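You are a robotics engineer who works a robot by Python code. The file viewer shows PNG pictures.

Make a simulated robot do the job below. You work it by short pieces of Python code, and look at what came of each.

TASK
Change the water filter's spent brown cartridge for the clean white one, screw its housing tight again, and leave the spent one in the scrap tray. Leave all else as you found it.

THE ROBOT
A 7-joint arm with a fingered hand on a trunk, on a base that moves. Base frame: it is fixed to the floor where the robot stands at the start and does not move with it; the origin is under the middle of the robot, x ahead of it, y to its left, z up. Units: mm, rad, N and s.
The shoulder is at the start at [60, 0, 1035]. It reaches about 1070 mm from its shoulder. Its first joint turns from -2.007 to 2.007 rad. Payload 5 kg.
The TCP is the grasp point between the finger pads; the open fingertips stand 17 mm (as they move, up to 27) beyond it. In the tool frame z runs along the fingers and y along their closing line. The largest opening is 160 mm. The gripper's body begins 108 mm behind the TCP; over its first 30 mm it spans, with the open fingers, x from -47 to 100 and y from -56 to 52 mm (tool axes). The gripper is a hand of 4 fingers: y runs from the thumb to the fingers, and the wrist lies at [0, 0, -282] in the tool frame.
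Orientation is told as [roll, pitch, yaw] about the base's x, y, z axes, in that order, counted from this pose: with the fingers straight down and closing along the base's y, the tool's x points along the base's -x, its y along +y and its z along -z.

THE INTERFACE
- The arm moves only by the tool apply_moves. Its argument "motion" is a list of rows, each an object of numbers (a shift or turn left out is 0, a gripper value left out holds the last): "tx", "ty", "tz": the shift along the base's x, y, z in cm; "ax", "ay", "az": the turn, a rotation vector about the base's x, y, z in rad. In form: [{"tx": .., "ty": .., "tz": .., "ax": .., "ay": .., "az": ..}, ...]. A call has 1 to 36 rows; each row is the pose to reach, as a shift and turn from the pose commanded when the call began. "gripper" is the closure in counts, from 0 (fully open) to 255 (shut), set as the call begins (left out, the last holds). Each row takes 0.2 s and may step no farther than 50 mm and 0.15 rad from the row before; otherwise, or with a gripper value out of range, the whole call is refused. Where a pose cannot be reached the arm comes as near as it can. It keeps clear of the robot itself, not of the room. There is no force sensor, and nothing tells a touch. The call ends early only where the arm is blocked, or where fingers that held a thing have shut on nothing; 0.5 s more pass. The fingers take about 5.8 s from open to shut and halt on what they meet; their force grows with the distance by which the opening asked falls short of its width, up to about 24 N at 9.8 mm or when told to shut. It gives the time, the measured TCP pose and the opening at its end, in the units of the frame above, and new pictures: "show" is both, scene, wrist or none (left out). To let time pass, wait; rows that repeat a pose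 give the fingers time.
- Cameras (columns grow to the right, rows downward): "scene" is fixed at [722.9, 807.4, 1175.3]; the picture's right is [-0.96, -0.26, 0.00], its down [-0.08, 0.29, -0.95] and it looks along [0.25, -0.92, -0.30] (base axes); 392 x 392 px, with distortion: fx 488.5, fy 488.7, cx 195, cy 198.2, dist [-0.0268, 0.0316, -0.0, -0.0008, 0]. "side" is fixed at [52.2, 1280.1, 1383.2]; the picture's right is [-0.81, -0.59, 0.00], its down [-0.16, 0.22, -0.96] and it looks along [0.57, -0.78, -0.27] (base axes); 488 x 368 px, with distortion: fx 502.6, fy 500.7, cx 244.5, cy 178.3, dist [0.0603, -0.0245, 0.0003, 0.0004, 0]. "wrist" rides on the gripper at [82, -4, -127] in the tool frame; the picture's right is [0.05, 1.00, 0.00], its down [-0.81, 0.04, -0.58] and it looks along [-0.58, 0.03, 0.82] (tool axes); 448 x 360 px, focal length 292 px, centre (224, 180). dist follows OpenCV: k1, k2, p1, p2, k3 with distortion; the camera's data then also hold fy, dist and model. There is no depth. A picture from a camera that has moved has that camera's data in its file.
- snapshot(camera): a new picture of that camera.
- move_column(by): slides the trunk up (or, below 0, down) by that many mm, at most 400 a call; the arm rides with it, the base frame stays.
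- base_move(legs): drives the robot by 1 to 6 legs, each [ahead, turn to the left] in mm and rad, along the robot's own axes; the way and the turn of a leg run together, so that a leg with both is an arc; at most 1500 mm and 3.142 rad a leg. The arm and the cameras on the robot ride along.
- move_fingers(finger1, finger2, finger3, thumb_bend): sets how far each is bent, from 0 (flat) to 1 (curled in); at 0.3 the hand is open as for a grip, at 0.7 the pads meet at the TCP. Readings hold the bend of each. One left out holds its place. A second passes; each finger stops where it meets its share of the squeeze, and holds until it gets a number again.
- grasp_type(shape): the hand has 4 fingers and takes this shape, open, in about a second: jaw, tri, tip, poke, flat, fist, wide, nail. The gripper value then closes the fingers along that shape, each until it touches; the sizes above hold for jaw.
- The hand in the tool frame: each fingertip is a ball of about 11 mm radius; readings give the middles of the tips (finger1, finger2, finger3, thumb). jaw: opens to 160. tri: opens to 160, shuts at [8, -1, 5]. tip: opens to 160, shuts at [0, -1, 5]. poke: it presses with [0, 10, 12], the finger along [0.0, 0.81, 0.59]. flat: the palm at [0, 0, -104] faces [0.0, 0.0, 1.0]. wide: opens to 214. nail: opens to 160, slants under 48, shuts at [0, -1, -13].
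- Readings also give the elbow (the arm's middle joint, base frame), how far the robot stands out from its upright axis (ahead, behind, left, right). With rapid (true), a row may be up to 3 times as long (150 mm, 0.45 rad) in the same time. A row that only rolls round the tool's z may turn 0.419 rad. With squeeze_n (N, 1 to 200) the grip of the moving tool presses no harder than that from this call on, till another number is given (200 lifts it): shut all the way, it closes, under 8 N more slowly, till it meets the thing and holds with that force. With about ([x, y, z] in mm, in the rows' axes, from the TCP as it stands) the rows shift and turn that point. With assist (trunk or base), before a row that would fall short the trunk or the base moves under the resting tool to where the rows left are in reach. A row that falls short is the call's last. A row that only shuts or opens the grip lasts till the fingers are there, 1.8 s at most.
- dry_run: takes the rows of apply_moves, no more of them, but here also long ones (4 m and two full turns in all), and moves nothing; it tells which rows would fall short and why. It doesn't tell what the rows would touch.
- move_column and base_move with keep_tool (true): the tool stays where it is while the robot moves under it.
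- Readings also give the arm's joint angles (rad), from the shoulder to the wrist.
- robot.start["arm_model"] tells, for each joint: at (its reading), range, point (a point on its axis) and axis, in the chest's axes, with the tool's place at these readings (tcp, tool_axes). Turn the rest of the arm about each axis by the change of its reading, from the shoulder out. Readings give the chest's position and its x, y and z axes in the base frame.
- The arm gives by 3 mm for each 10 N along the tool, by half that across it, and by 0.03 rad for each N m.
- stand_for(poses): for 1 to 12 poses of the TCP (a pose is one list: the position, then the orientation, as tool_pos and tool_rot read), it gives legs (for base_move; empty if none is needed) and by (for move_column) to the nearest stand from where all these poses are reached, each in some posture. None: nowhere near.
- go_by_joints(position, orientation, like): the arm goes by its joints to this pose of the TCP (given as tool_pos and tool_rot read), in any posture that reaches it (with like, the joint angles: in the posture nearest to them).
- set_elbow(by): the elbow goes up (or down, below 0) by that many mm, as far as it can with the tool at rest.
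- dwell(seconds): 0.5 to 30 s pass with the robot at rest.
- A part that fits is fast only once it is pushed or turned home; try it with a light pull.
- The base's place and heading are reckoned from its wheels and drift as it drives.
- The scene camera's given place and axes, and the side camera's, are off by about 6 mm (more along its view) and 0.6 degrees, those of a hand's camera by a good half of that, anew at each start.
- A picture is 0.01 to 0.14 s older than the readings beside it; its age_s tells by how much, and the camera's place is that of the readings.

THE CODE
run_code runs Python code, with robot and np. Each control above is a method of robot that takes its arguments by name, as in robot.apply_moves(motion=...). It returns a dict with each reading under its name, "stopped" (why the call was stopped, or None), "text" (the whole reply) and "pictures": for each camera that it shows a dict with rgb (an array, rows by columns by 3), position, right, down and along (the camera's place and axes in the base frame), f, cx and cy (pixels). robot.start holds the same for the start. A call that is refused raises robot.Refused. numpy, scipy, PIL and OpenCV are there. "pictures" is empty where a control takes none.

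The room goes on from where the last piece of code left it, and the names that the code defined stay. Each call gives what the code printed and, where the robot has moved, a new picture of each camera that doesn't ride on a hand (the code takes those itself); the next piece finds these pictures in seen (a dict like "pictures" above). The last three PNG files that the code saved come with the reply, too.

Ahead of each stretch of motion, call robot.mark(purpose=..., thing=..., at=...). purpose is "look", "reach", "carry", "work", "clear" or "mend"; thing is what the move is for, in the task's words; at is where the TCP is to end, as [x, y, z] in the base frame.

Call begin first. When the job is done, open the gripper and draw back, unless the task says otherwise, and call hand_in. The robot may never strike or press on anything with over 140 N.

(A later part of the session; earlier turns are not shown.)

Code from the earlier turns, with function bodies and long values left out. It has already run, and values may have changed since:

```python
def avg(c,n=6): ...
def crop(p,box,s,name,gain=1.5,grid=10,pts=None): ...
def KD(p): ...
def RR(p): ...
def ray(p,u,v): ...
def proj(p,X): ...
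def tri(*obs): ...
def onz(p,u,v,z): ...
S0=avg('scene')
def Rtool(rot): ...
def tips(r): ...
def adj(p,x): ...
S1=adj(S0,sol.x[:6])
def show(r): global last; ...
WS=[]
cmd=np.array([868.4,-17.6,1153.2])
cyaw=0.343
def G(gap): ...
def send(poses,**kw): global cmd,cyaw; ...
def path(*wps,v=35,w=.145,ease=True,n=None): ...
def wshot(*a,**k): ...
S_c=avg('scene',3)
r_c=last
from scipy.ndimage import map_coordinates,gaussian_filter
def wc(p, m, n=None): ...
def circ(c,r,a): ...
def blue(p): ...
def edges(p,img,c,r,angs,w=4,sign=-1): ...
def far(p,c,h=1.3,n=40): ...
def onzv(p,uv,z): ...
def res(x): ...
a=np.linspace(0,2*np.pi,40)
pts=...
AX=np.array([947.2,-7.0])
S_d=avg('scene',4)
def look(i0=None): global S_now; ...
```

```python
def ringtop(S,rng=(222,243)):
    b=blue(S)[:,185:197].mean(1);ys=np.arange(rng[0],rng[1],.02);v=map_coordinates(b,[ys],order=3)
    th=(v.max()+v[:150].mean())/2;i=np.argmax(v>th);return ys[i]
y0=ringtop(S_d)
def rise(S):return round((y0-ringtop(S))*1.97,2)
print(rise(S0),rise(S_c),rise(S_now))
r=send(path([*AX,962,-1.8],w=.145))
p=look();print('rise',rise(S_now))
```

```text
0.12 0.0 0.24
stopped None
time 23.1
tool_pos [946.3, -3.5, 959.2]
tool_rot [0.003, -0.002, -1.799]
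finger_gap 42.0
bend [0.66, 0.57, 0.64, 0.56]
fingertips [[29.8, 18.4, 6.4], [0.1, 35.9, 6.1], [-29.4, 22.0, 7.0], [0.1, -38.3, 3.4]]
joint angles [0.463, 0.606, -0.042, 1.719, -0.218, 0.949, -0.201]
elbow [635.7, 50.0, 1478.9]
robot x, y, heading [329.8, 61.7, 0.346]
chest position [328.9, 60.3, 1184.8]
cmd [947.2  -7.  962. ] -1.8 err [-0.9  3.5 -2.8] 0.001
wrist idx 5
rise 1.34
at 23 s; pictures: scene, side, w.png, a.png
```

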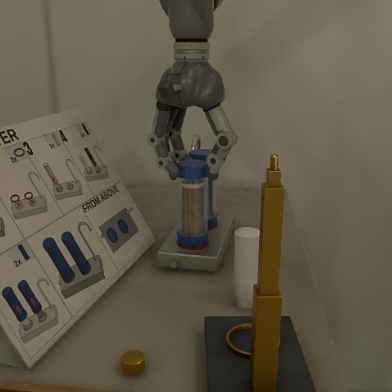

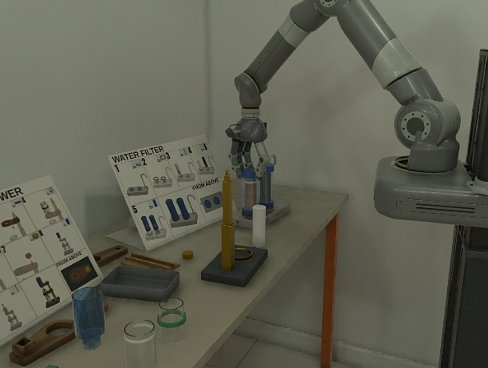

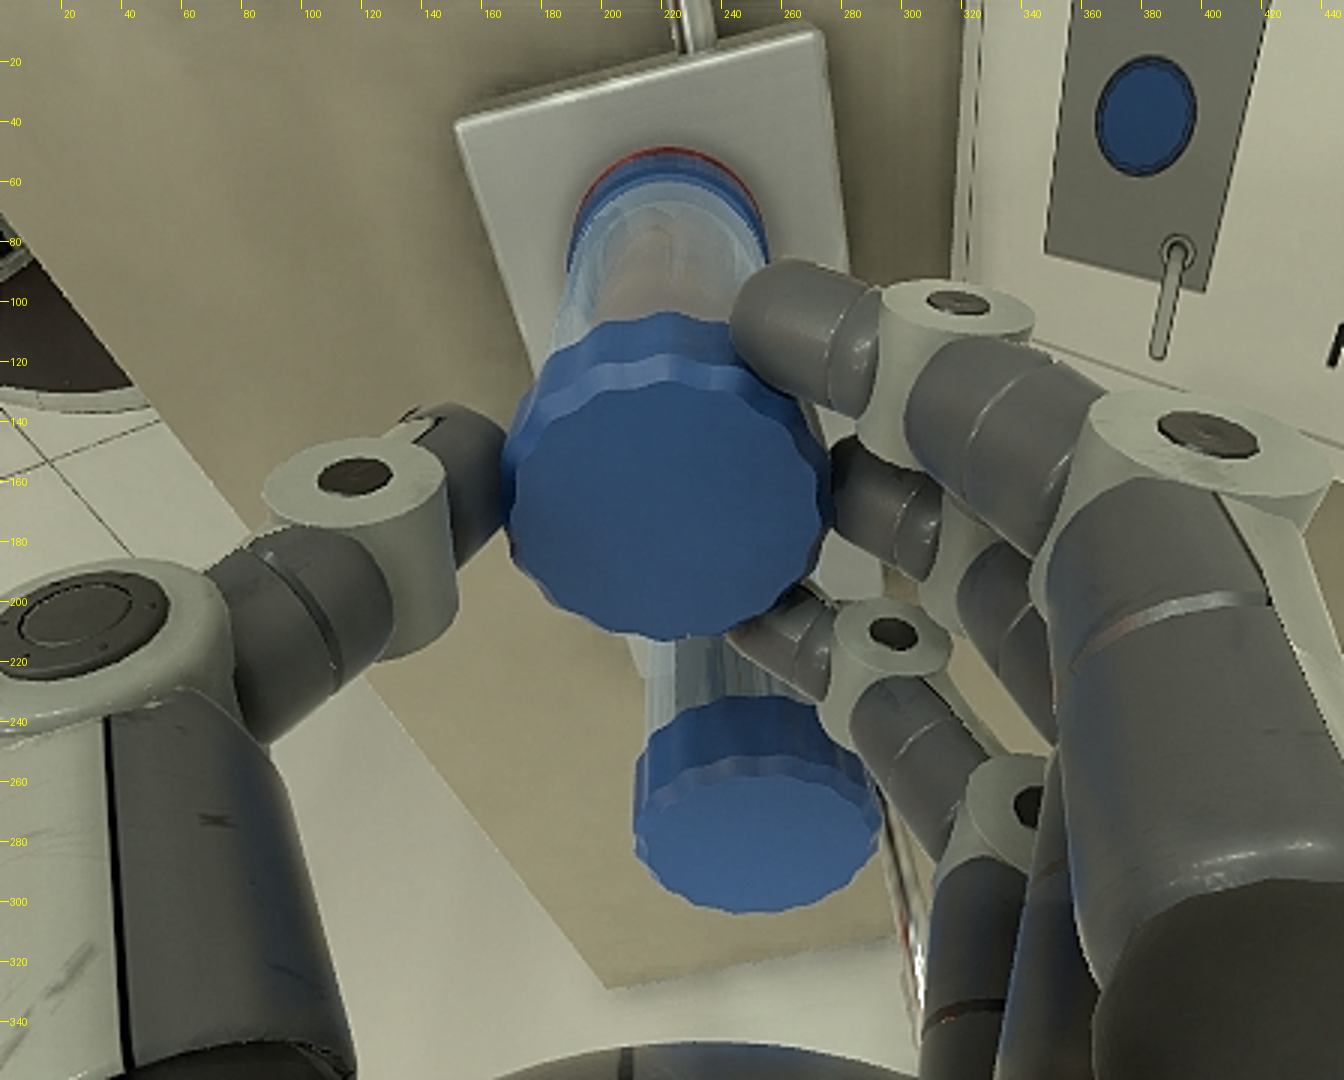

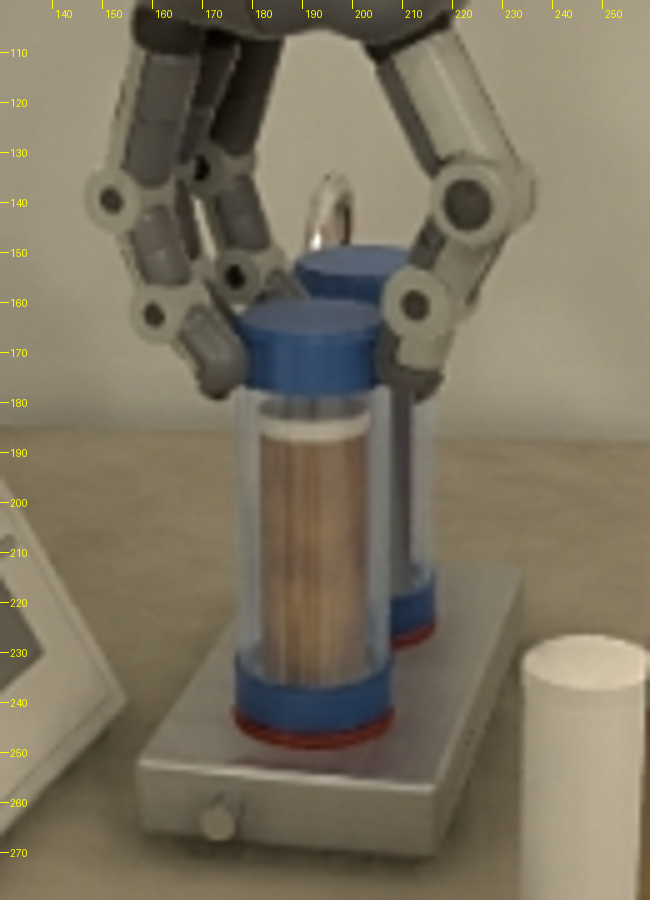

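```python
send([[*AX,964,y] for y in[-.5,.5,1,1.2,1.4,1.6,1.8,2.0]],dry=True)
r=send(path([*AX,964.5,1.3],w=.145))
p=look();print('rise',rise(S_now))
```

```text
would fall short: row 7, 8 (row 7: joint 7 at its end (1 is at the shoulder); short by 0.0 mm and 0.209 rad; another posture of the arm reaches the last pose; with assist the robot looks for a place from which the rows are in reach)
fingertips at the last pose, as now bent (base frame): [[943.0, -41.0, 957.0], [914.0, -21.0, 957.0], [914.0, 12.0, 956.0], [982.0, 10.0, 959.0]]
stopped None
time 28.0
tool_pos [947.0, -6.2, 959.4]
tool_rot [0.008, -0.001, 1.303]
finger_gap 41.4
bend [0.66, 0.57, 0.64, 0.57]
fingertips [[30.2, 18.3, 6.5], [0.0, 37.1, 6.7], [-29.4, 22.0, 7.0], [0.1, -38.3, 3.4]]
joint angles [0.948, 0.698, 0.609, 1.707, -0.768, 1.052, -2.951]
elbow [623.2, -53.9, 1462.1]
robot x, y, heading [329.8, 61.7, 0.346]
chest position [328.9, 59.9, 1185.4]
cmd [947.2  -7.  964.5] 1.3 err [-0.2  0.8 -5.1] 0.003
wrist idx 6
rise 2.72
at 28 s; pictures: scene, side, w.png, a.png
```

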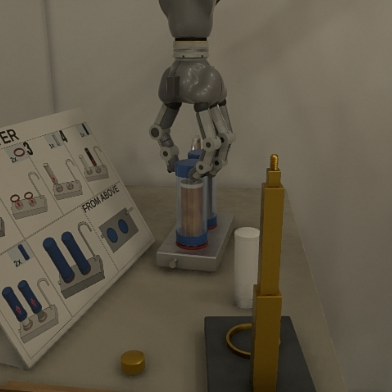

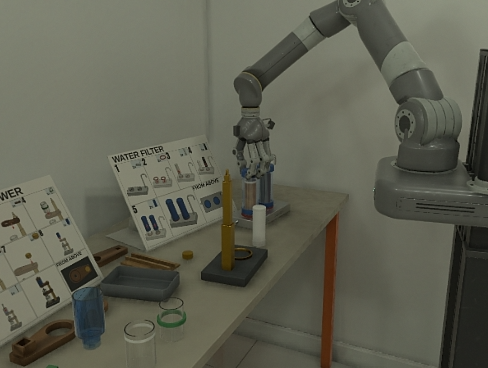

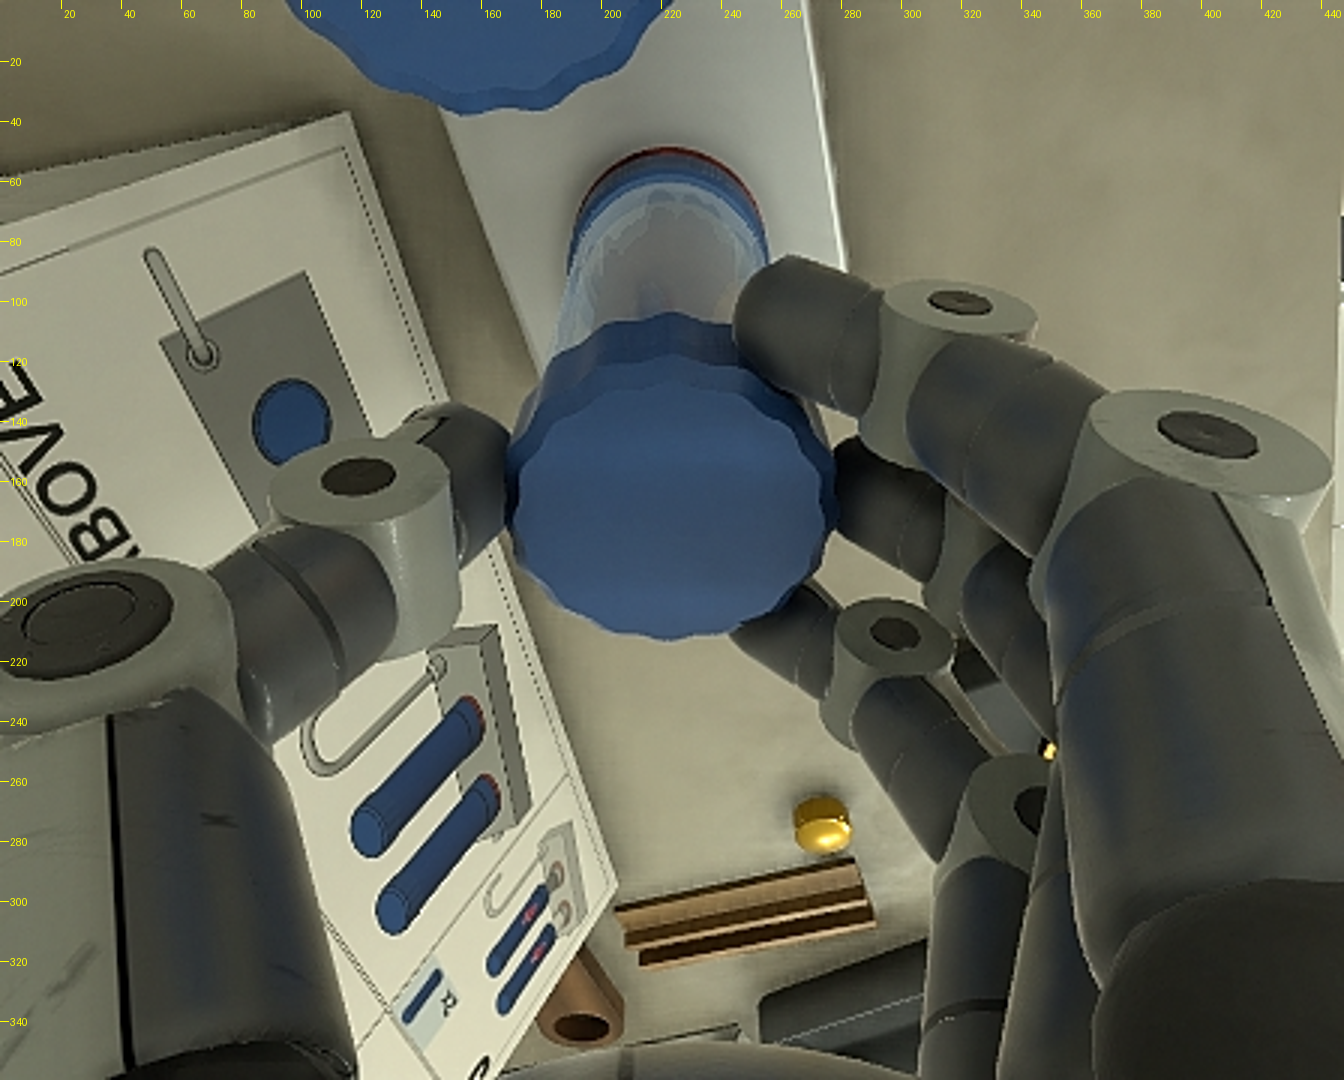

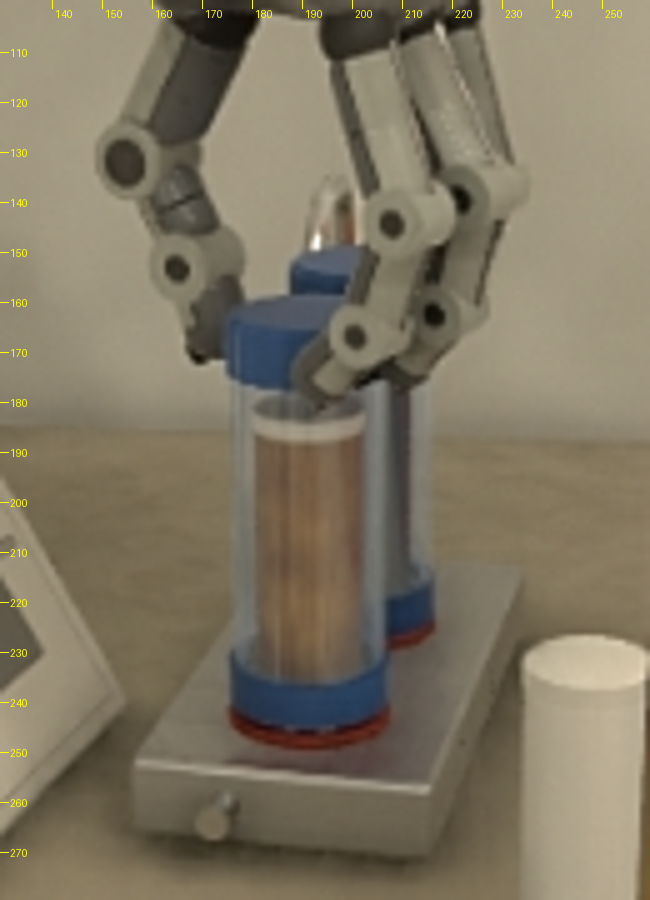

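```python
def here(): return np.r_[cmd,cyaw]
def rewind(yaw,z,xy=None,up=34):
    xy=cmd[:2] if xy is None else xy
    z0=cmd[2];zt=max(z0,z)+up;s=np.sign(yaw-cyaw)
    rows=[np.r_[cmd[:2],z0+12,cyaw],np.r_[xy,zt-6,cyaw+s*.05],np.r_[xy,zt,cyaw+s*.19]]
    a,b=cyaw+s*.19,yaw-s*.19;n=int(np.ceil(abs(b-a)/.41))
    rows+=[np.r_[xy,zt,y] for y in np.linspace(a,b,n+1)[1:]]
    rows+=[np.r_[xy,zt-3,yaw-s*.05],np.r_[xy,zt-10,yaw],np.r_[xy,z+8,yaw],np.r_[xy,z,yaw]]
    return rows
robot.mark(purpose='work',thing='unscrew the housing',at=[947,-6,960])
r=send([here()],gripper=G(80))
assert r['finger_gap']>70
r=send(rewind(-5.1,962.5))
p=look();print('rise',rise(S_now))
```

```text
stopped None
time 29.5
tool_pos [947.6, -6.7, 963.3]
tool_rot [0.007, -0.001, 1.302]
finger_gap 79.8
bend [0.5, 0.5, 0.5, 0.5]
fingertips [[29.6, 50.3, 5.5], [0.7, 50.0, 5.4], [-30.0, 50.5, 6.0], [-0.9, -53.1, 3.7]]
joint angles [0.948, 0.693, 0.609, 1.707, -0.768, 1.056, -2.951]
elbow [623.2, -53.2, 1463.2]
robot x, y, heading [329.8, 61.7, 0.346]
chest position [328.8, 61.5, 1185.3]
cmd [947.2  -7.  964.5] 1.3 err [ 0.4  0.3 -1.2] 0.002
stopped None
time 34.4
tool_pos [947.8, -6.7, 959.0]
tool_rot [0.003, -0.002, 1.182]
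finger_gap 79.9
bend [0.5, 0.5, 0.5, 0.5]
fingertips [[29.6, 50.3, 5.5], [0.7, 50.0, 5.4], [-29.6, 49.7, 6.0], [-0.9, -53.1, 3.7]]
joint angles [-0.047, 0.745, -0.745, 1.71, 0.316, 1.093, 2.634]
elbow [657.2, 163.4, 1451.0]
robot x, y, heading [329.8, 61.7, 0.346]
chest position [329.0, 61.6, 1185.2]
cmd [947.2  -7.  962.5] -5.1 err [ 0.6  0.3 -3.5] -0.0012
wrist idx 7
rise 2.6
at 34 s; pictures: scene, side, w.png, a.png
```

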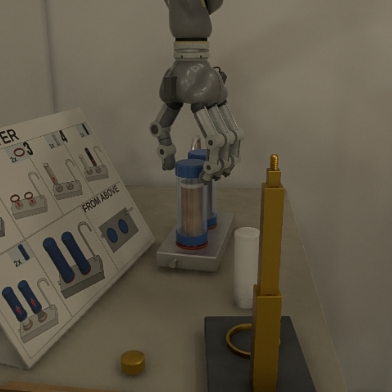

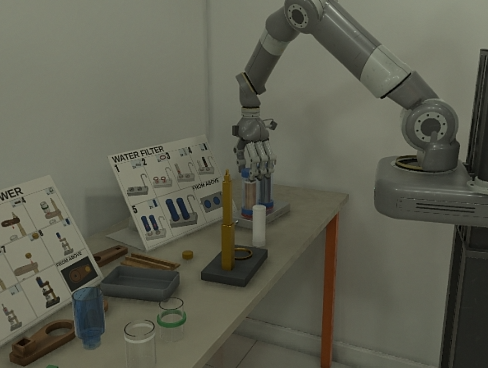

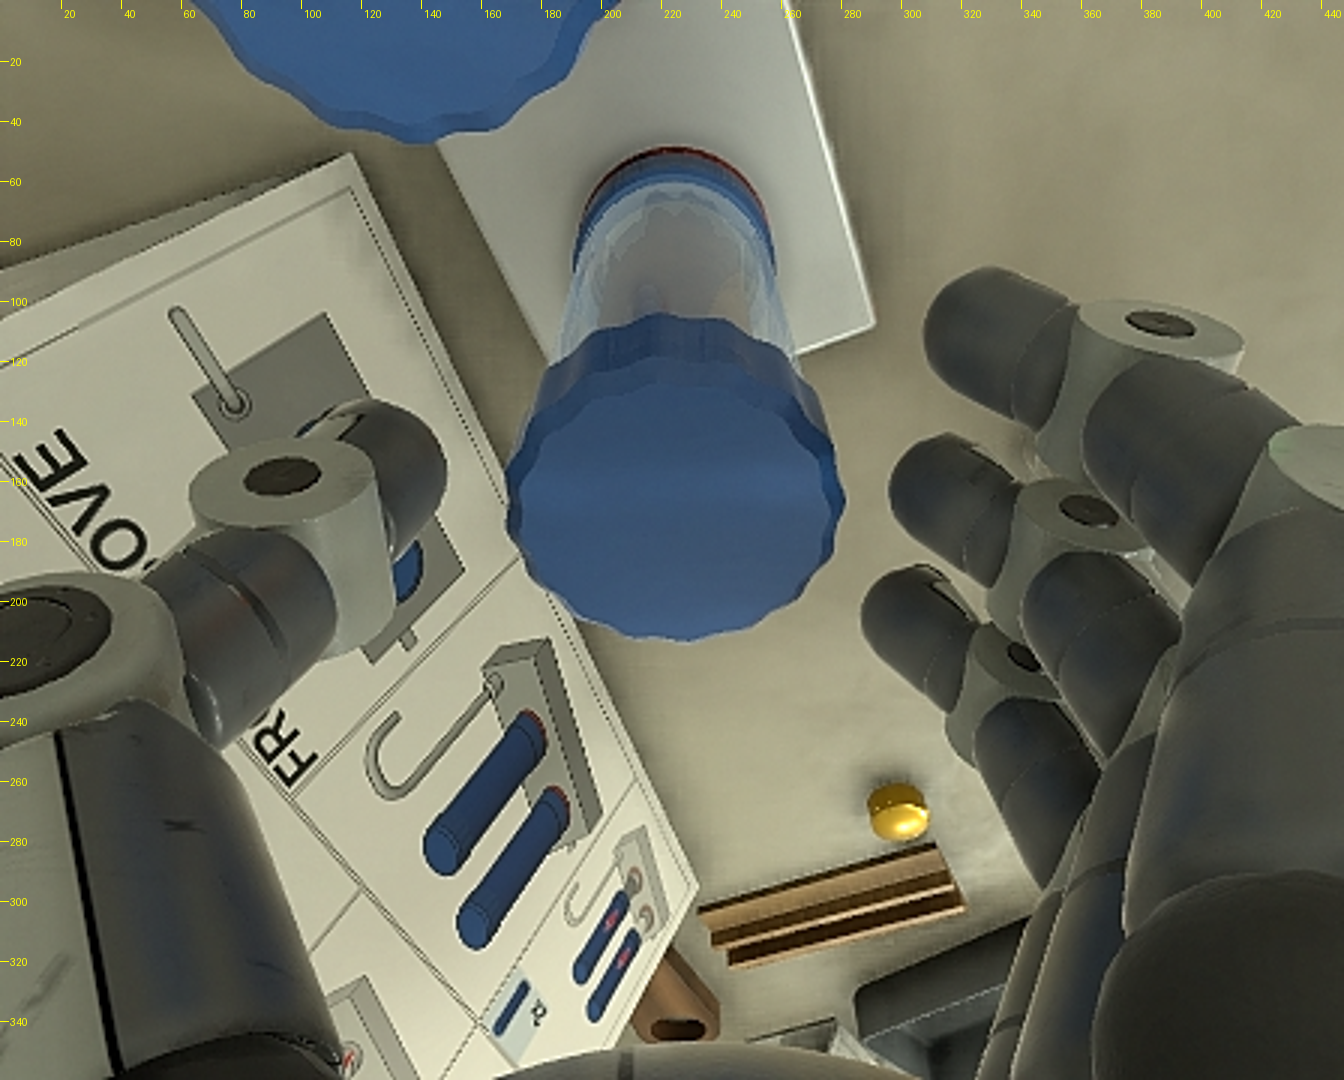

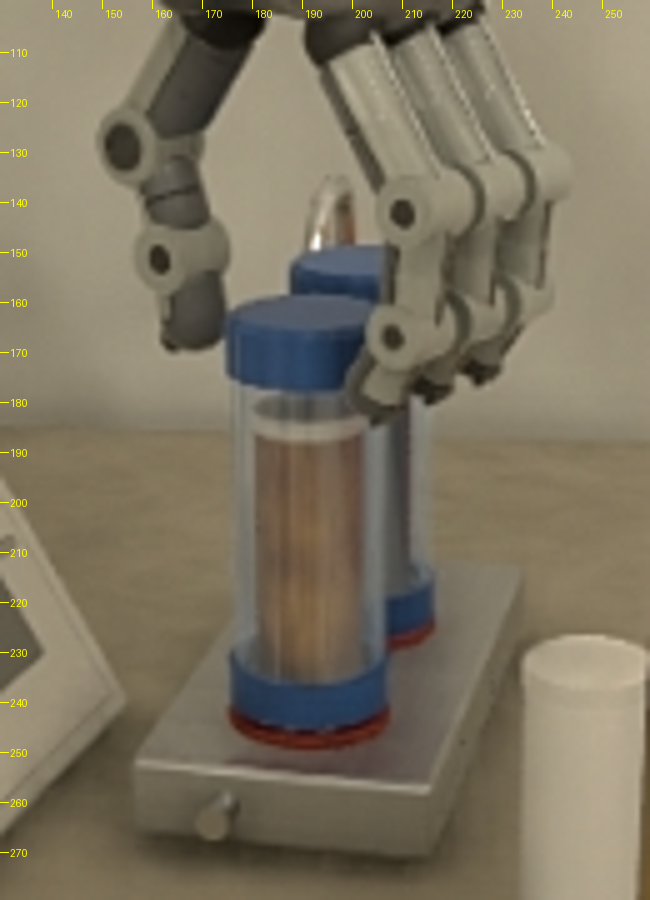

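```python
AX=np.array([946.8,-5.6])
r=send([np.r_[AX,962,-5.1]]*7,gripper=255)
r=send(path([*AX,964.5,-1.8],w=.145))
p=look();print('rise',rise(S_now))
```

```text
stopped None
time 36.3
tool_pos [947.2, -5.5, 958.9]
tool_rot [0.001, -0.004, 1.182]
finger_gap 48.1
bend [0.63, 0.56, 0.63, 0.55]
fingertips [[29.9, 25.6, 6.6], [-0.3, 38.0, 7.5], [-30.6, 25.8, 5.9], [-0.1, -41.3, 4.1]]
joint angles [-0.051, 0.744, -0.745, 1.714, 0.318, 1.089, 2.635]
elbow [657.7, 165.4, 1447.2]
robot x, y, heading [329.8, 61.7, 0.346]
chest position [328.8, 61.5, 1185.2]
cmd [946.8  -5.6 962. ] -5.1 err [ 0.4  0.1 -3.1] -0.0012
stopped None
time 41.5
tool_pos [948.1, -4.2, 961.1]
tool_rot [0.004, -0.001, -1.795]
finger_gap 42.3
bend [0.65, 0.57, 0.65, 0.57]
fingertips [[29.7, 20.4, 6.4], [-0.5, 35.8, 5.7], [-30.3, 20.7, 5.5], [0.9, -38.8, 3.5]]
joint angles [0.534, 0.602, 0.052, 1.717, -0.295, 0.955, -0.145]
elbow [630.5, 34.4, 1479.8]
robot x, y, heading [329.8, 61.7, 0.346]
chest position [329.8, 61.0, 1184.4]
cmd [946.8  -5.6 964.5] -1.8 err [ 1.3  1.4 -3.4] 0.005
wrist idx 8
rise 4.49
at 41 s; pictures: scene, side, w.png, a.png
```

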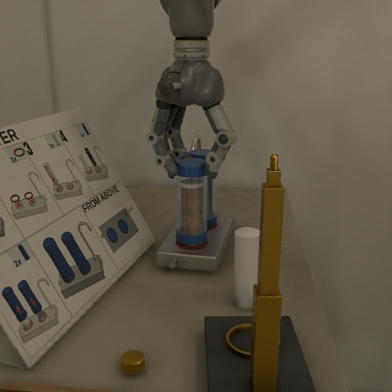

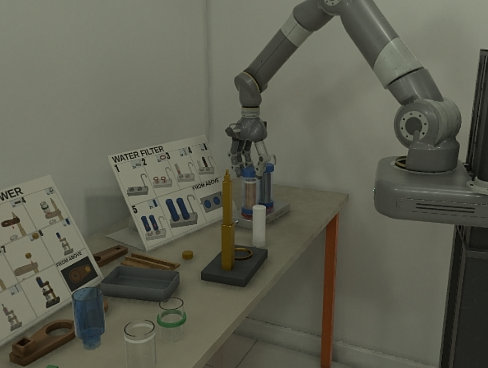

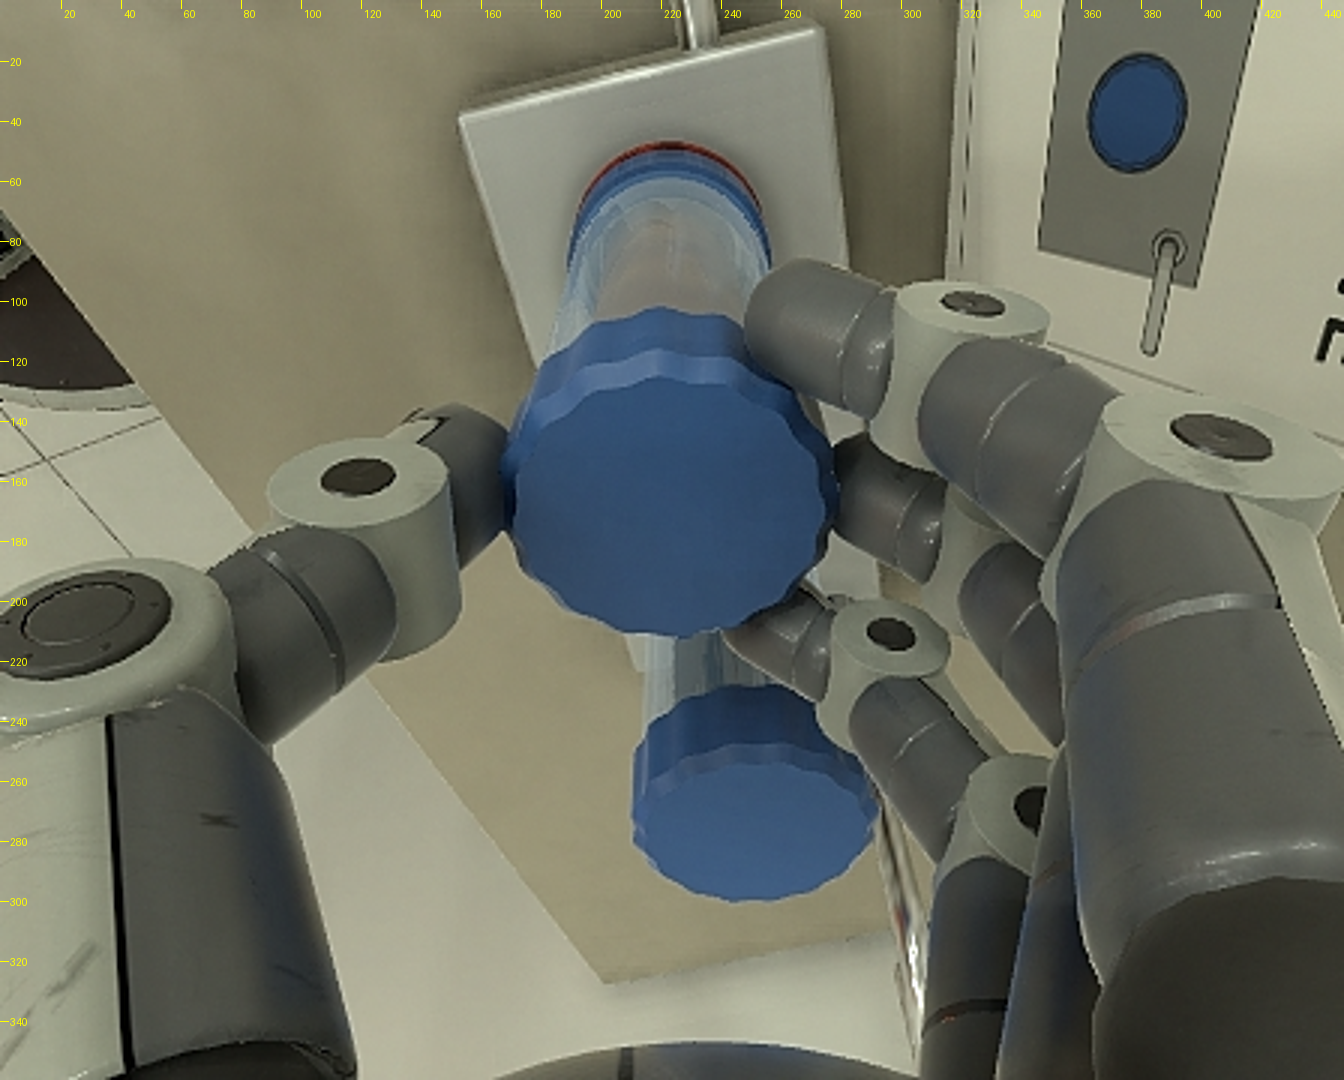

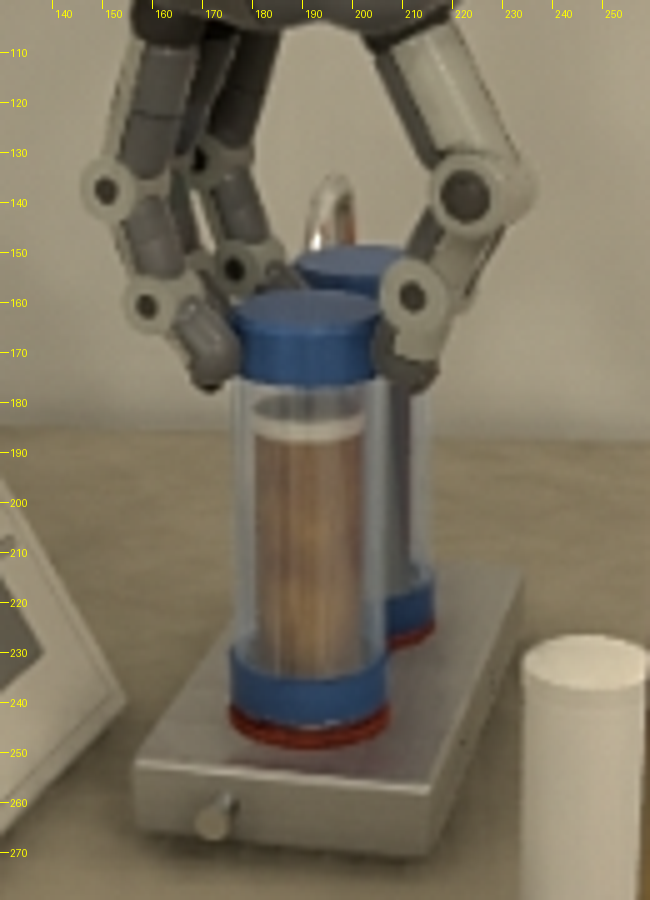

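```python
r=send(path([*AX,968,1.3],w=.145))
p=look();print('rise',rise(S_now))
```

```text
stopped None
time 46.6
tool_pos [946.5, -3.8, 962.1]
tool_rot [0.002, -0.004, 1.298]
finger_gap 41.9
bend [0.65, 0.57, 0.65, 0.57]
fingertips [[29.7, 20.4, 6.4], [-0.3, 37.1, 6.6], [-30.3, 20.7, 5.5], [0.9, -38.8, 3.5]]
joint angles [1.007, 0.716, 0.693, 1.714, -0.841, 1.073, -2.902]
elbow [620.1, -70.9, 1456.4]
robot x, y, heading [329.8, 61.7, 0.346]
chest position [329.8, 60.9, 1184.5]
cmd [946.8  -5.6 968. ] 1.3 err [-0.3  1.8 -5.9] -0.002
wrist idx 9
rise 5.83
at 47 s; pictures: scene, side, w.png, a.png
```

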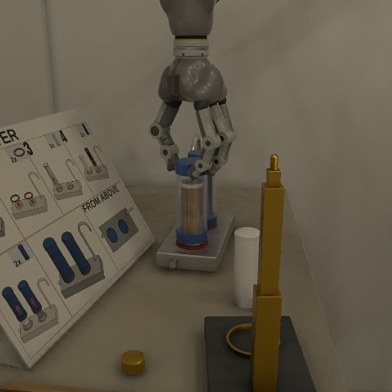

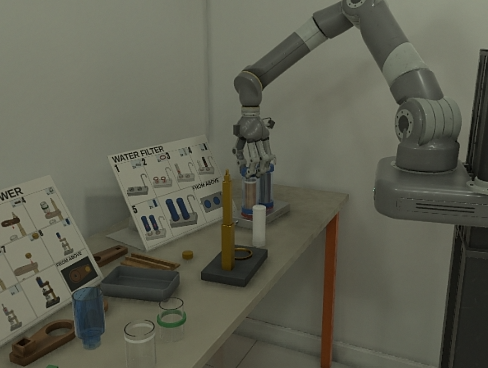

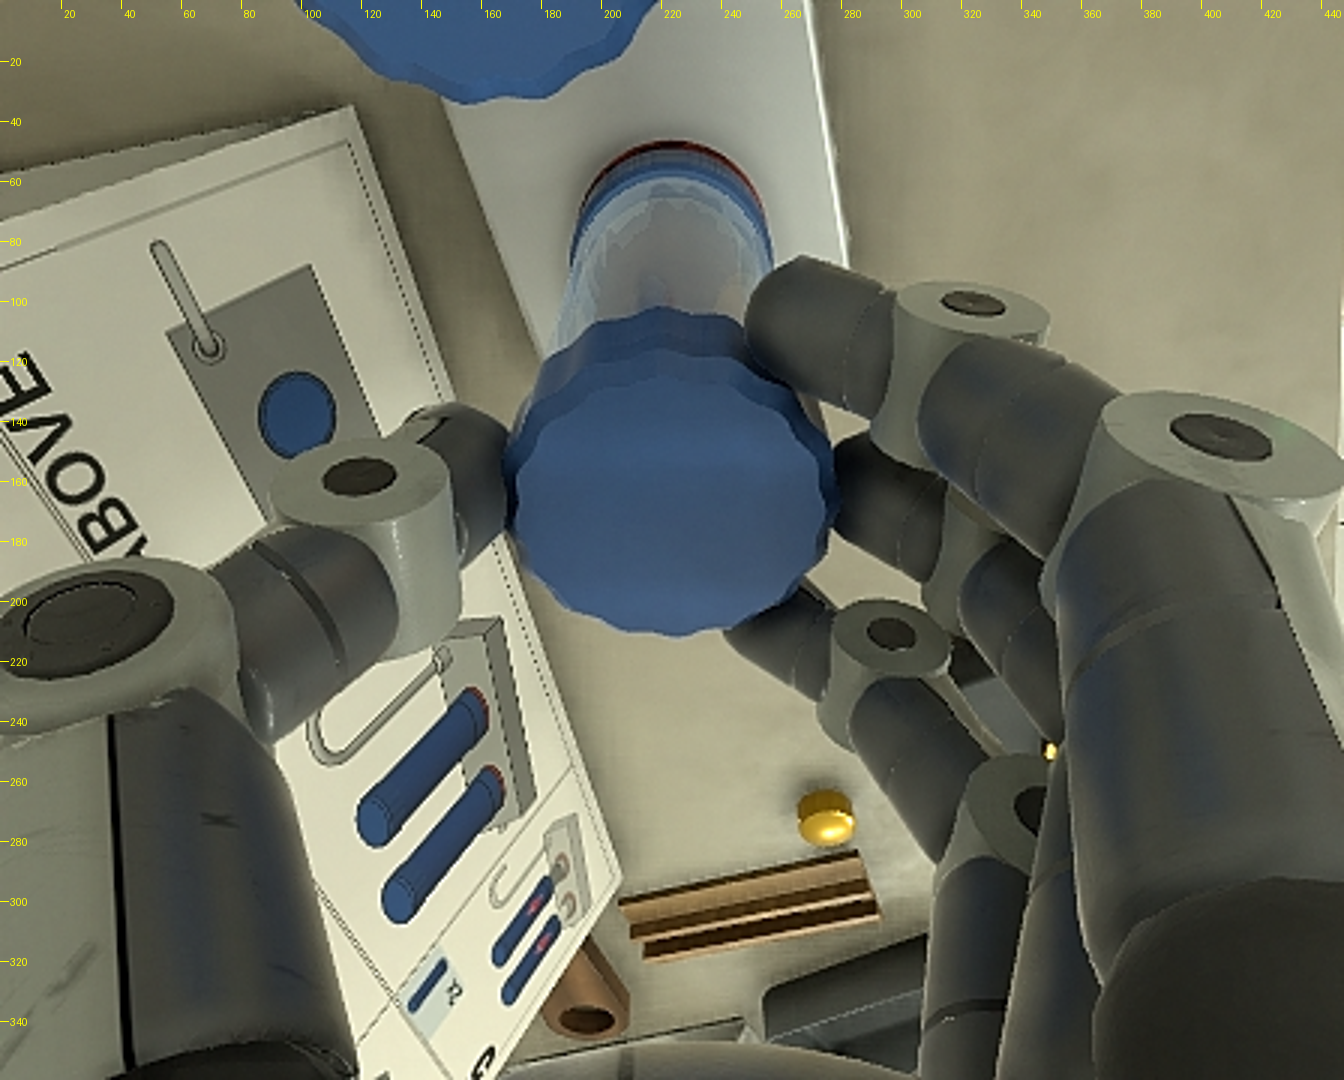

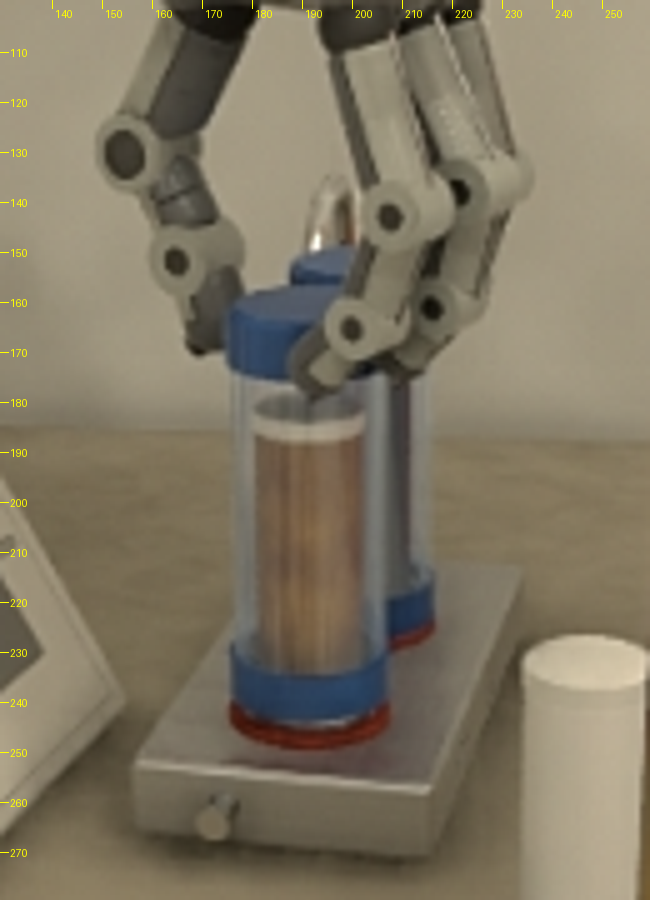

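```python
robot.mark(purpose='work',thing='unscrew the housing',at=[947,-5,964])
r=send([here()],gripper=G(80))
assert r['finger_gap']>70
r=send(rewind(-5.1,965,up=30))
r=send([here()],gripper=255)
r=send(path([*AX,969.5,-1.6],w=.145))
p=look();print('rise',rise(S_now))
```

```text
stopped None
time 47.8
tool_pos [946.7, -5.2, 966.9]
tool_rot [-0.003, -0.005, 1.298]
finger_gap 81.1
bend [0.5, 0.49, 0.5, 0.5]
fingertips [[29.6, 50.1, 5.2], [-0.2, 51.7, 7.1], [-29.7, 50.9, 5.2], [-0.1, -52.7, 4.7]]
joint angles [1.009, 0.71, 0.696, 1.712, -0.84, 1.077, -2.906]
elbow [618.1, -69.3, 1454.9]
robot x, y, heading [329.8, 61.7, 0.346]
chest position [329.3, 61.0, 1184.5]
cmd [946.8  -5.6 968. ] 1.3 err [-0.1  0.4 -1.1] -0.002
stopped None
time 52.5
tool_pos [946.3, -5.4, 963.1]
tool_rot [0.004, -0.001, 1.187]
finger_gap 80.9
bend [0.5, 0.5, 0.5, 0.5]
fingertips [[29.8, 50.7, 7.0], [0.2, 51.3, 7.4], [-29.7, 50.9, 5.2], [-0.1, -52.7, 4.7]]
joint angles [0.019, 0.7, -0.644, 1.71, 0.227, 1.066, 2.707]
elbow [653.9, 146.3, 1461.2]
robot x, y, heading [329.8, 61.7, 0.346]
chest position [329.4, 61.0, 1184.2]
cmd [946.8  -5.6 965. ] -5.1 err [-0.5  0.2 -1.9] 0.0038
stopped None
time 55.8
tool_pos [946.6, -5.5, 962.6]
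tool_rot [0.007, -0.002, 1.188]
finger_gap 43.0
bend [0.66, 0.57, 0.64, 0.57]
fingertips [[30.1, 19.5, 6.4], [0.0, 36.1, 5.6], [-30.8, 22.1, 5.3], [0.3, -39.0, 4.5]]
joint angles [0.021, 0.7, -0.644, 1.709, 0.227, 1.068, 2.705]
elbow [653.9, 146.3, 1461.2]
robot x, y, heading [329.8, 61.7, 0.346]
chest position [329.6, 60.9, 1184.2]
cmd [946.8  -5.6 965. ] -5.1 err [-0.2  0.1 -2.4] 0.0048
stopped None
time 61.7
tool_pos [946.9, -3.4, 966.2]
tool_rot [0.004, 0.001, -1.596]
finger_gap 43.2
bend [0.66, 0.57, 0.64, 0.57]
fingertips [[30.1, 19.5, 6.4], [0.0, 36.1, 5.6], [-30.8, 22.1, 5.3], [0.3, -39.0, 4.5]]
joint angles [0.637, 0.599, 0.187, 1.719, -0.398, 0.972, -0.278]
elbow [629.7, 11.2, 1484.4]
robot x, y, heading [329.8, 61.7, 0.346]
chest position [329.6, 61.3, 1184.1]
cmd [946.8  -5.6 969.5] -1.6 err [ 0.1  2.2 -3.3] 0.004
wrist idx 10
rise 8.35
at 62 s; pictures: scene, side, w.png, a.png
```

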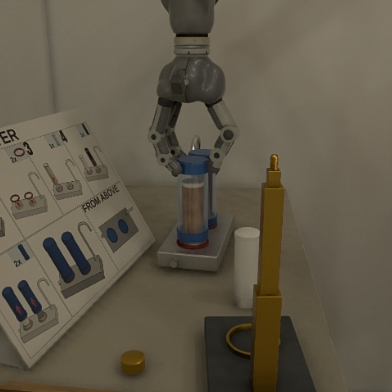

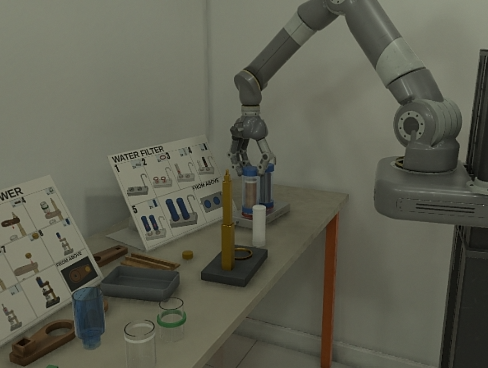

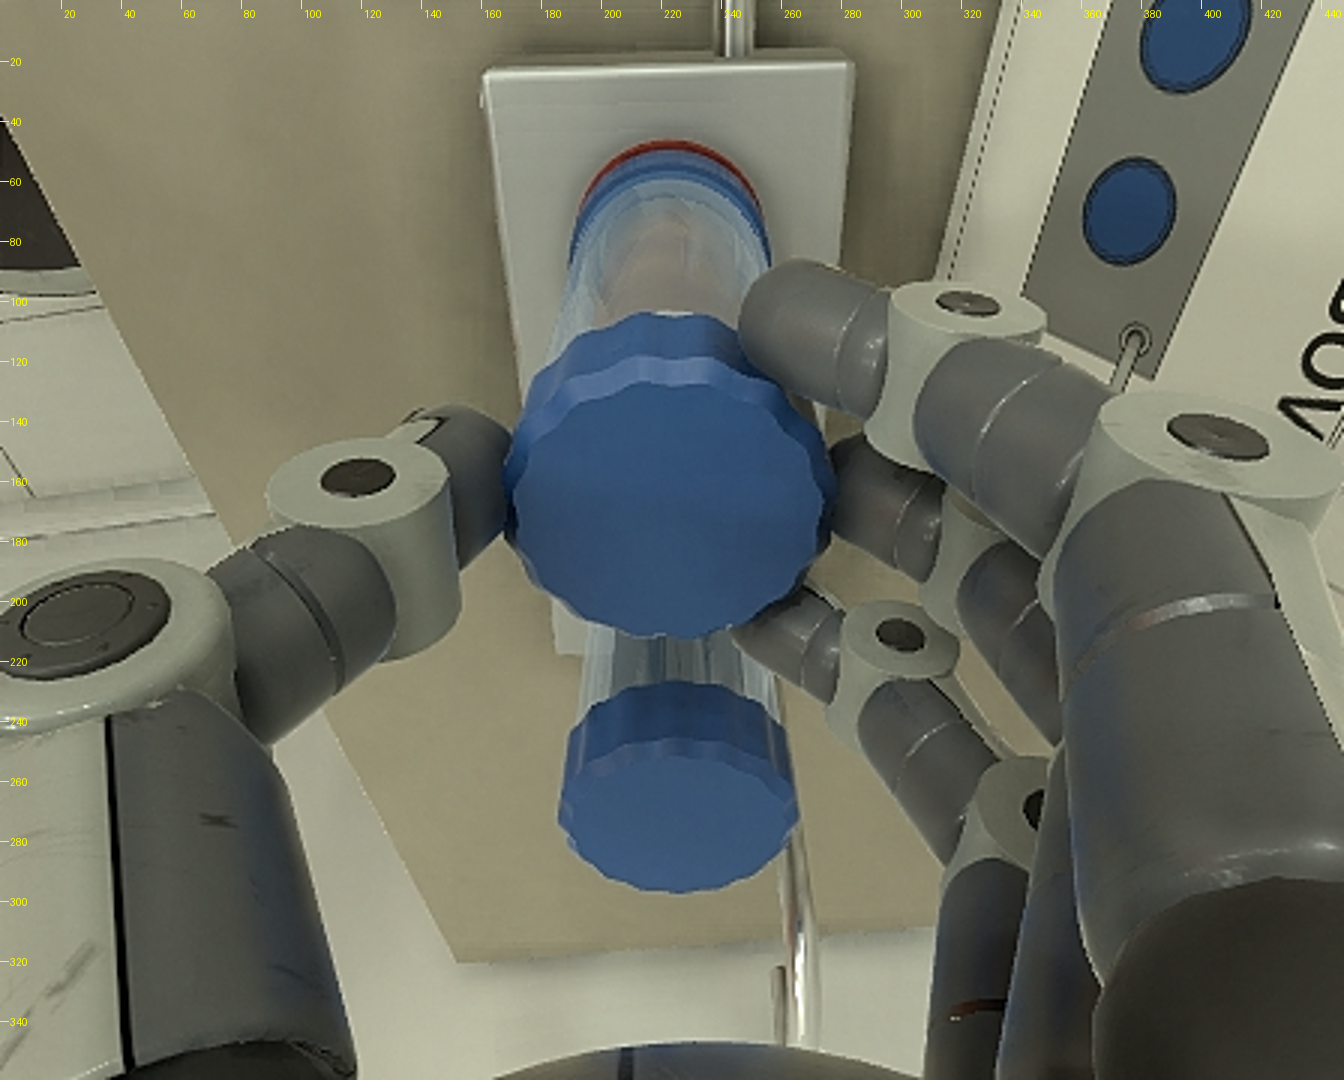

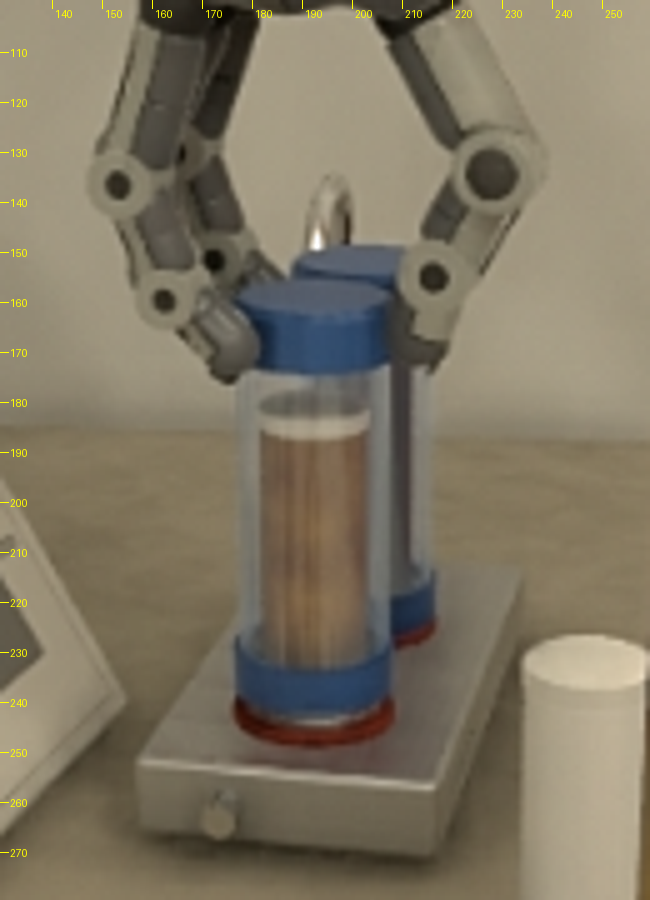

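```python
robot.mark(purpose='work',thing='lift the housing off',at=[947,-5,1110])
r=send(path([*AX,975,-1.6],v=3,ease=False))
p=look();print('rise',rise(S_now))
```

```text
stopped None
time 62.5
tool_pos [947.0, -6.6, 968.7]
tool_rot [0.005, -0.001, -1.602]
finger_gap 42.8
bend [0.66, 0.57, 0.64, 0.57]
fingertips [[30.1, 19.5, 6.4], [0.0, 36.1, 5.6], [-30.8, 22.1, 5.3], [0.3, -39.0, 4.5]]
joint angles [0.639, 0.592, 0.185, 1.717, -0.398, 0.979, -0.281]
elbow [625.1, 15.9, 1484.4]
robot x, y, heading [329.8, 61.7, 0.346]
chest position [329.9, 59.9, 1183.6]
cmd [946.8  -5.6 975. ] -1.6 err [ 0.2 -1.  -6.3] -0.002
wrist idx 11
rise 11.54
at 62 s; pictures: scene, side, w.png, a.png
```

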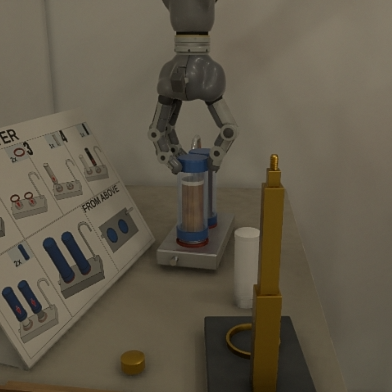

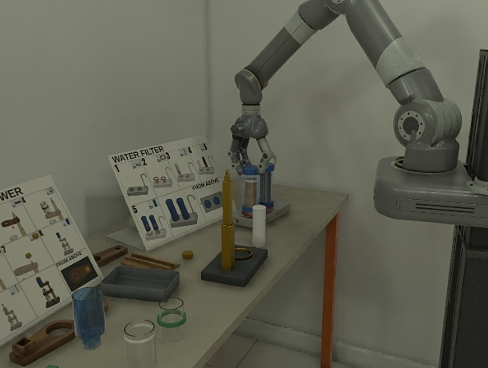

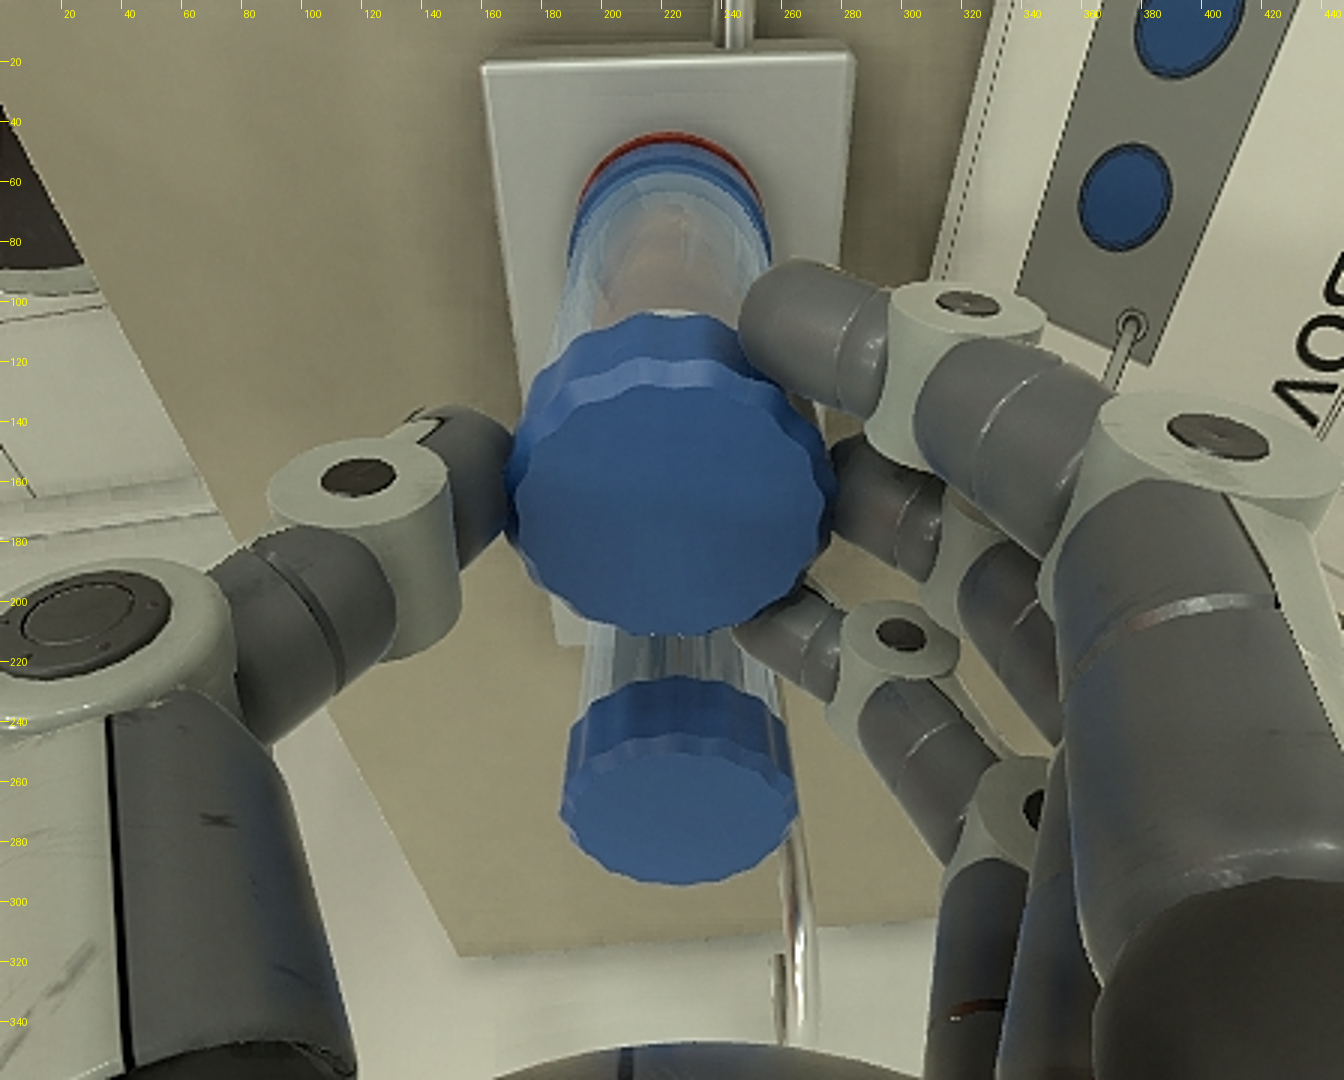

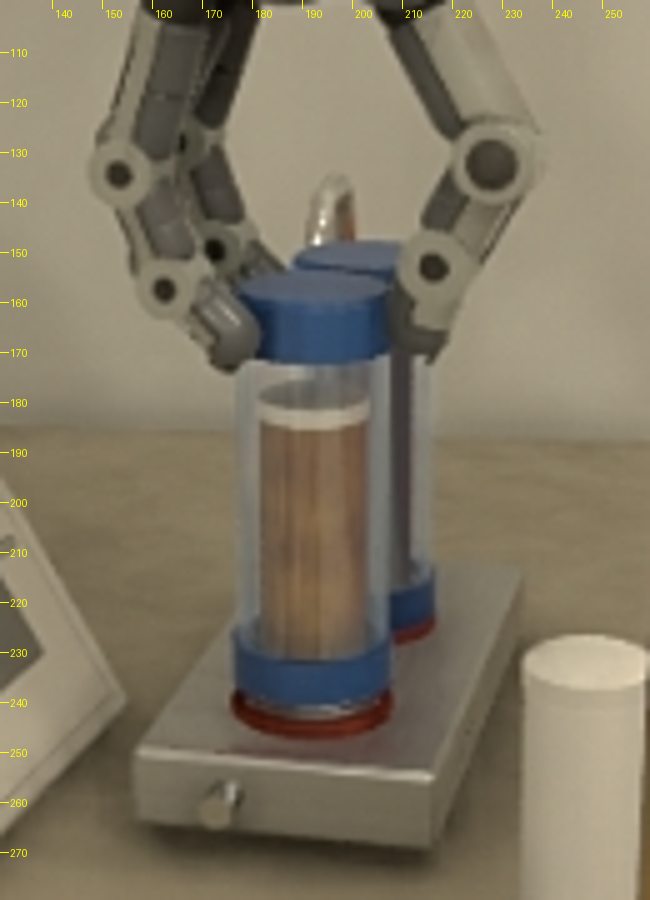

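```python
robot.mark(purpose='work',thing='unscrew the housing',at=[947,-5,967])
rows=[np.r_[AX,971.5,-1.6],np.r_[AX,968.5,-1.6]]+[np.r_[AX,z,y] for z,y in zip(np.linspace(968,971,23),np.linspace(-1.55,1.45,23))]
r=send(rows)
p=look();print('rise',rise(S_now))
```

```text
stopped None
time 68.4
tool_pos [946.3, -5.6, 970.2]
tool_rot [-0.003, -0.004, 1.452]
finger_gap 41.6
bend [0.67, 0.57, 0.64, 0.57]
fingertips [[30.4, 17.0, 5.1], [0.7, 37.2, 6.3], [-30.8, 22.1, 5.3], [0.4, -36.8, 4.5]]
joint angles [1.082, 0.747, 0.805, 1.714, -0.942, 1.124, -3.014]
elbow [613.5, -87.8, 1451.4]
robot x, y, heading [329.8, 61.7, 0.346]
chest position [329.2, 59.2, 1184.8]
cmd [946.8  -5.6 971. ] 1.45 err [-0.5  0.  -0.8] 0.002
wrist idx 12
rise 8.23
at 68 s; pictures: scene, side, w.png, a.png
```

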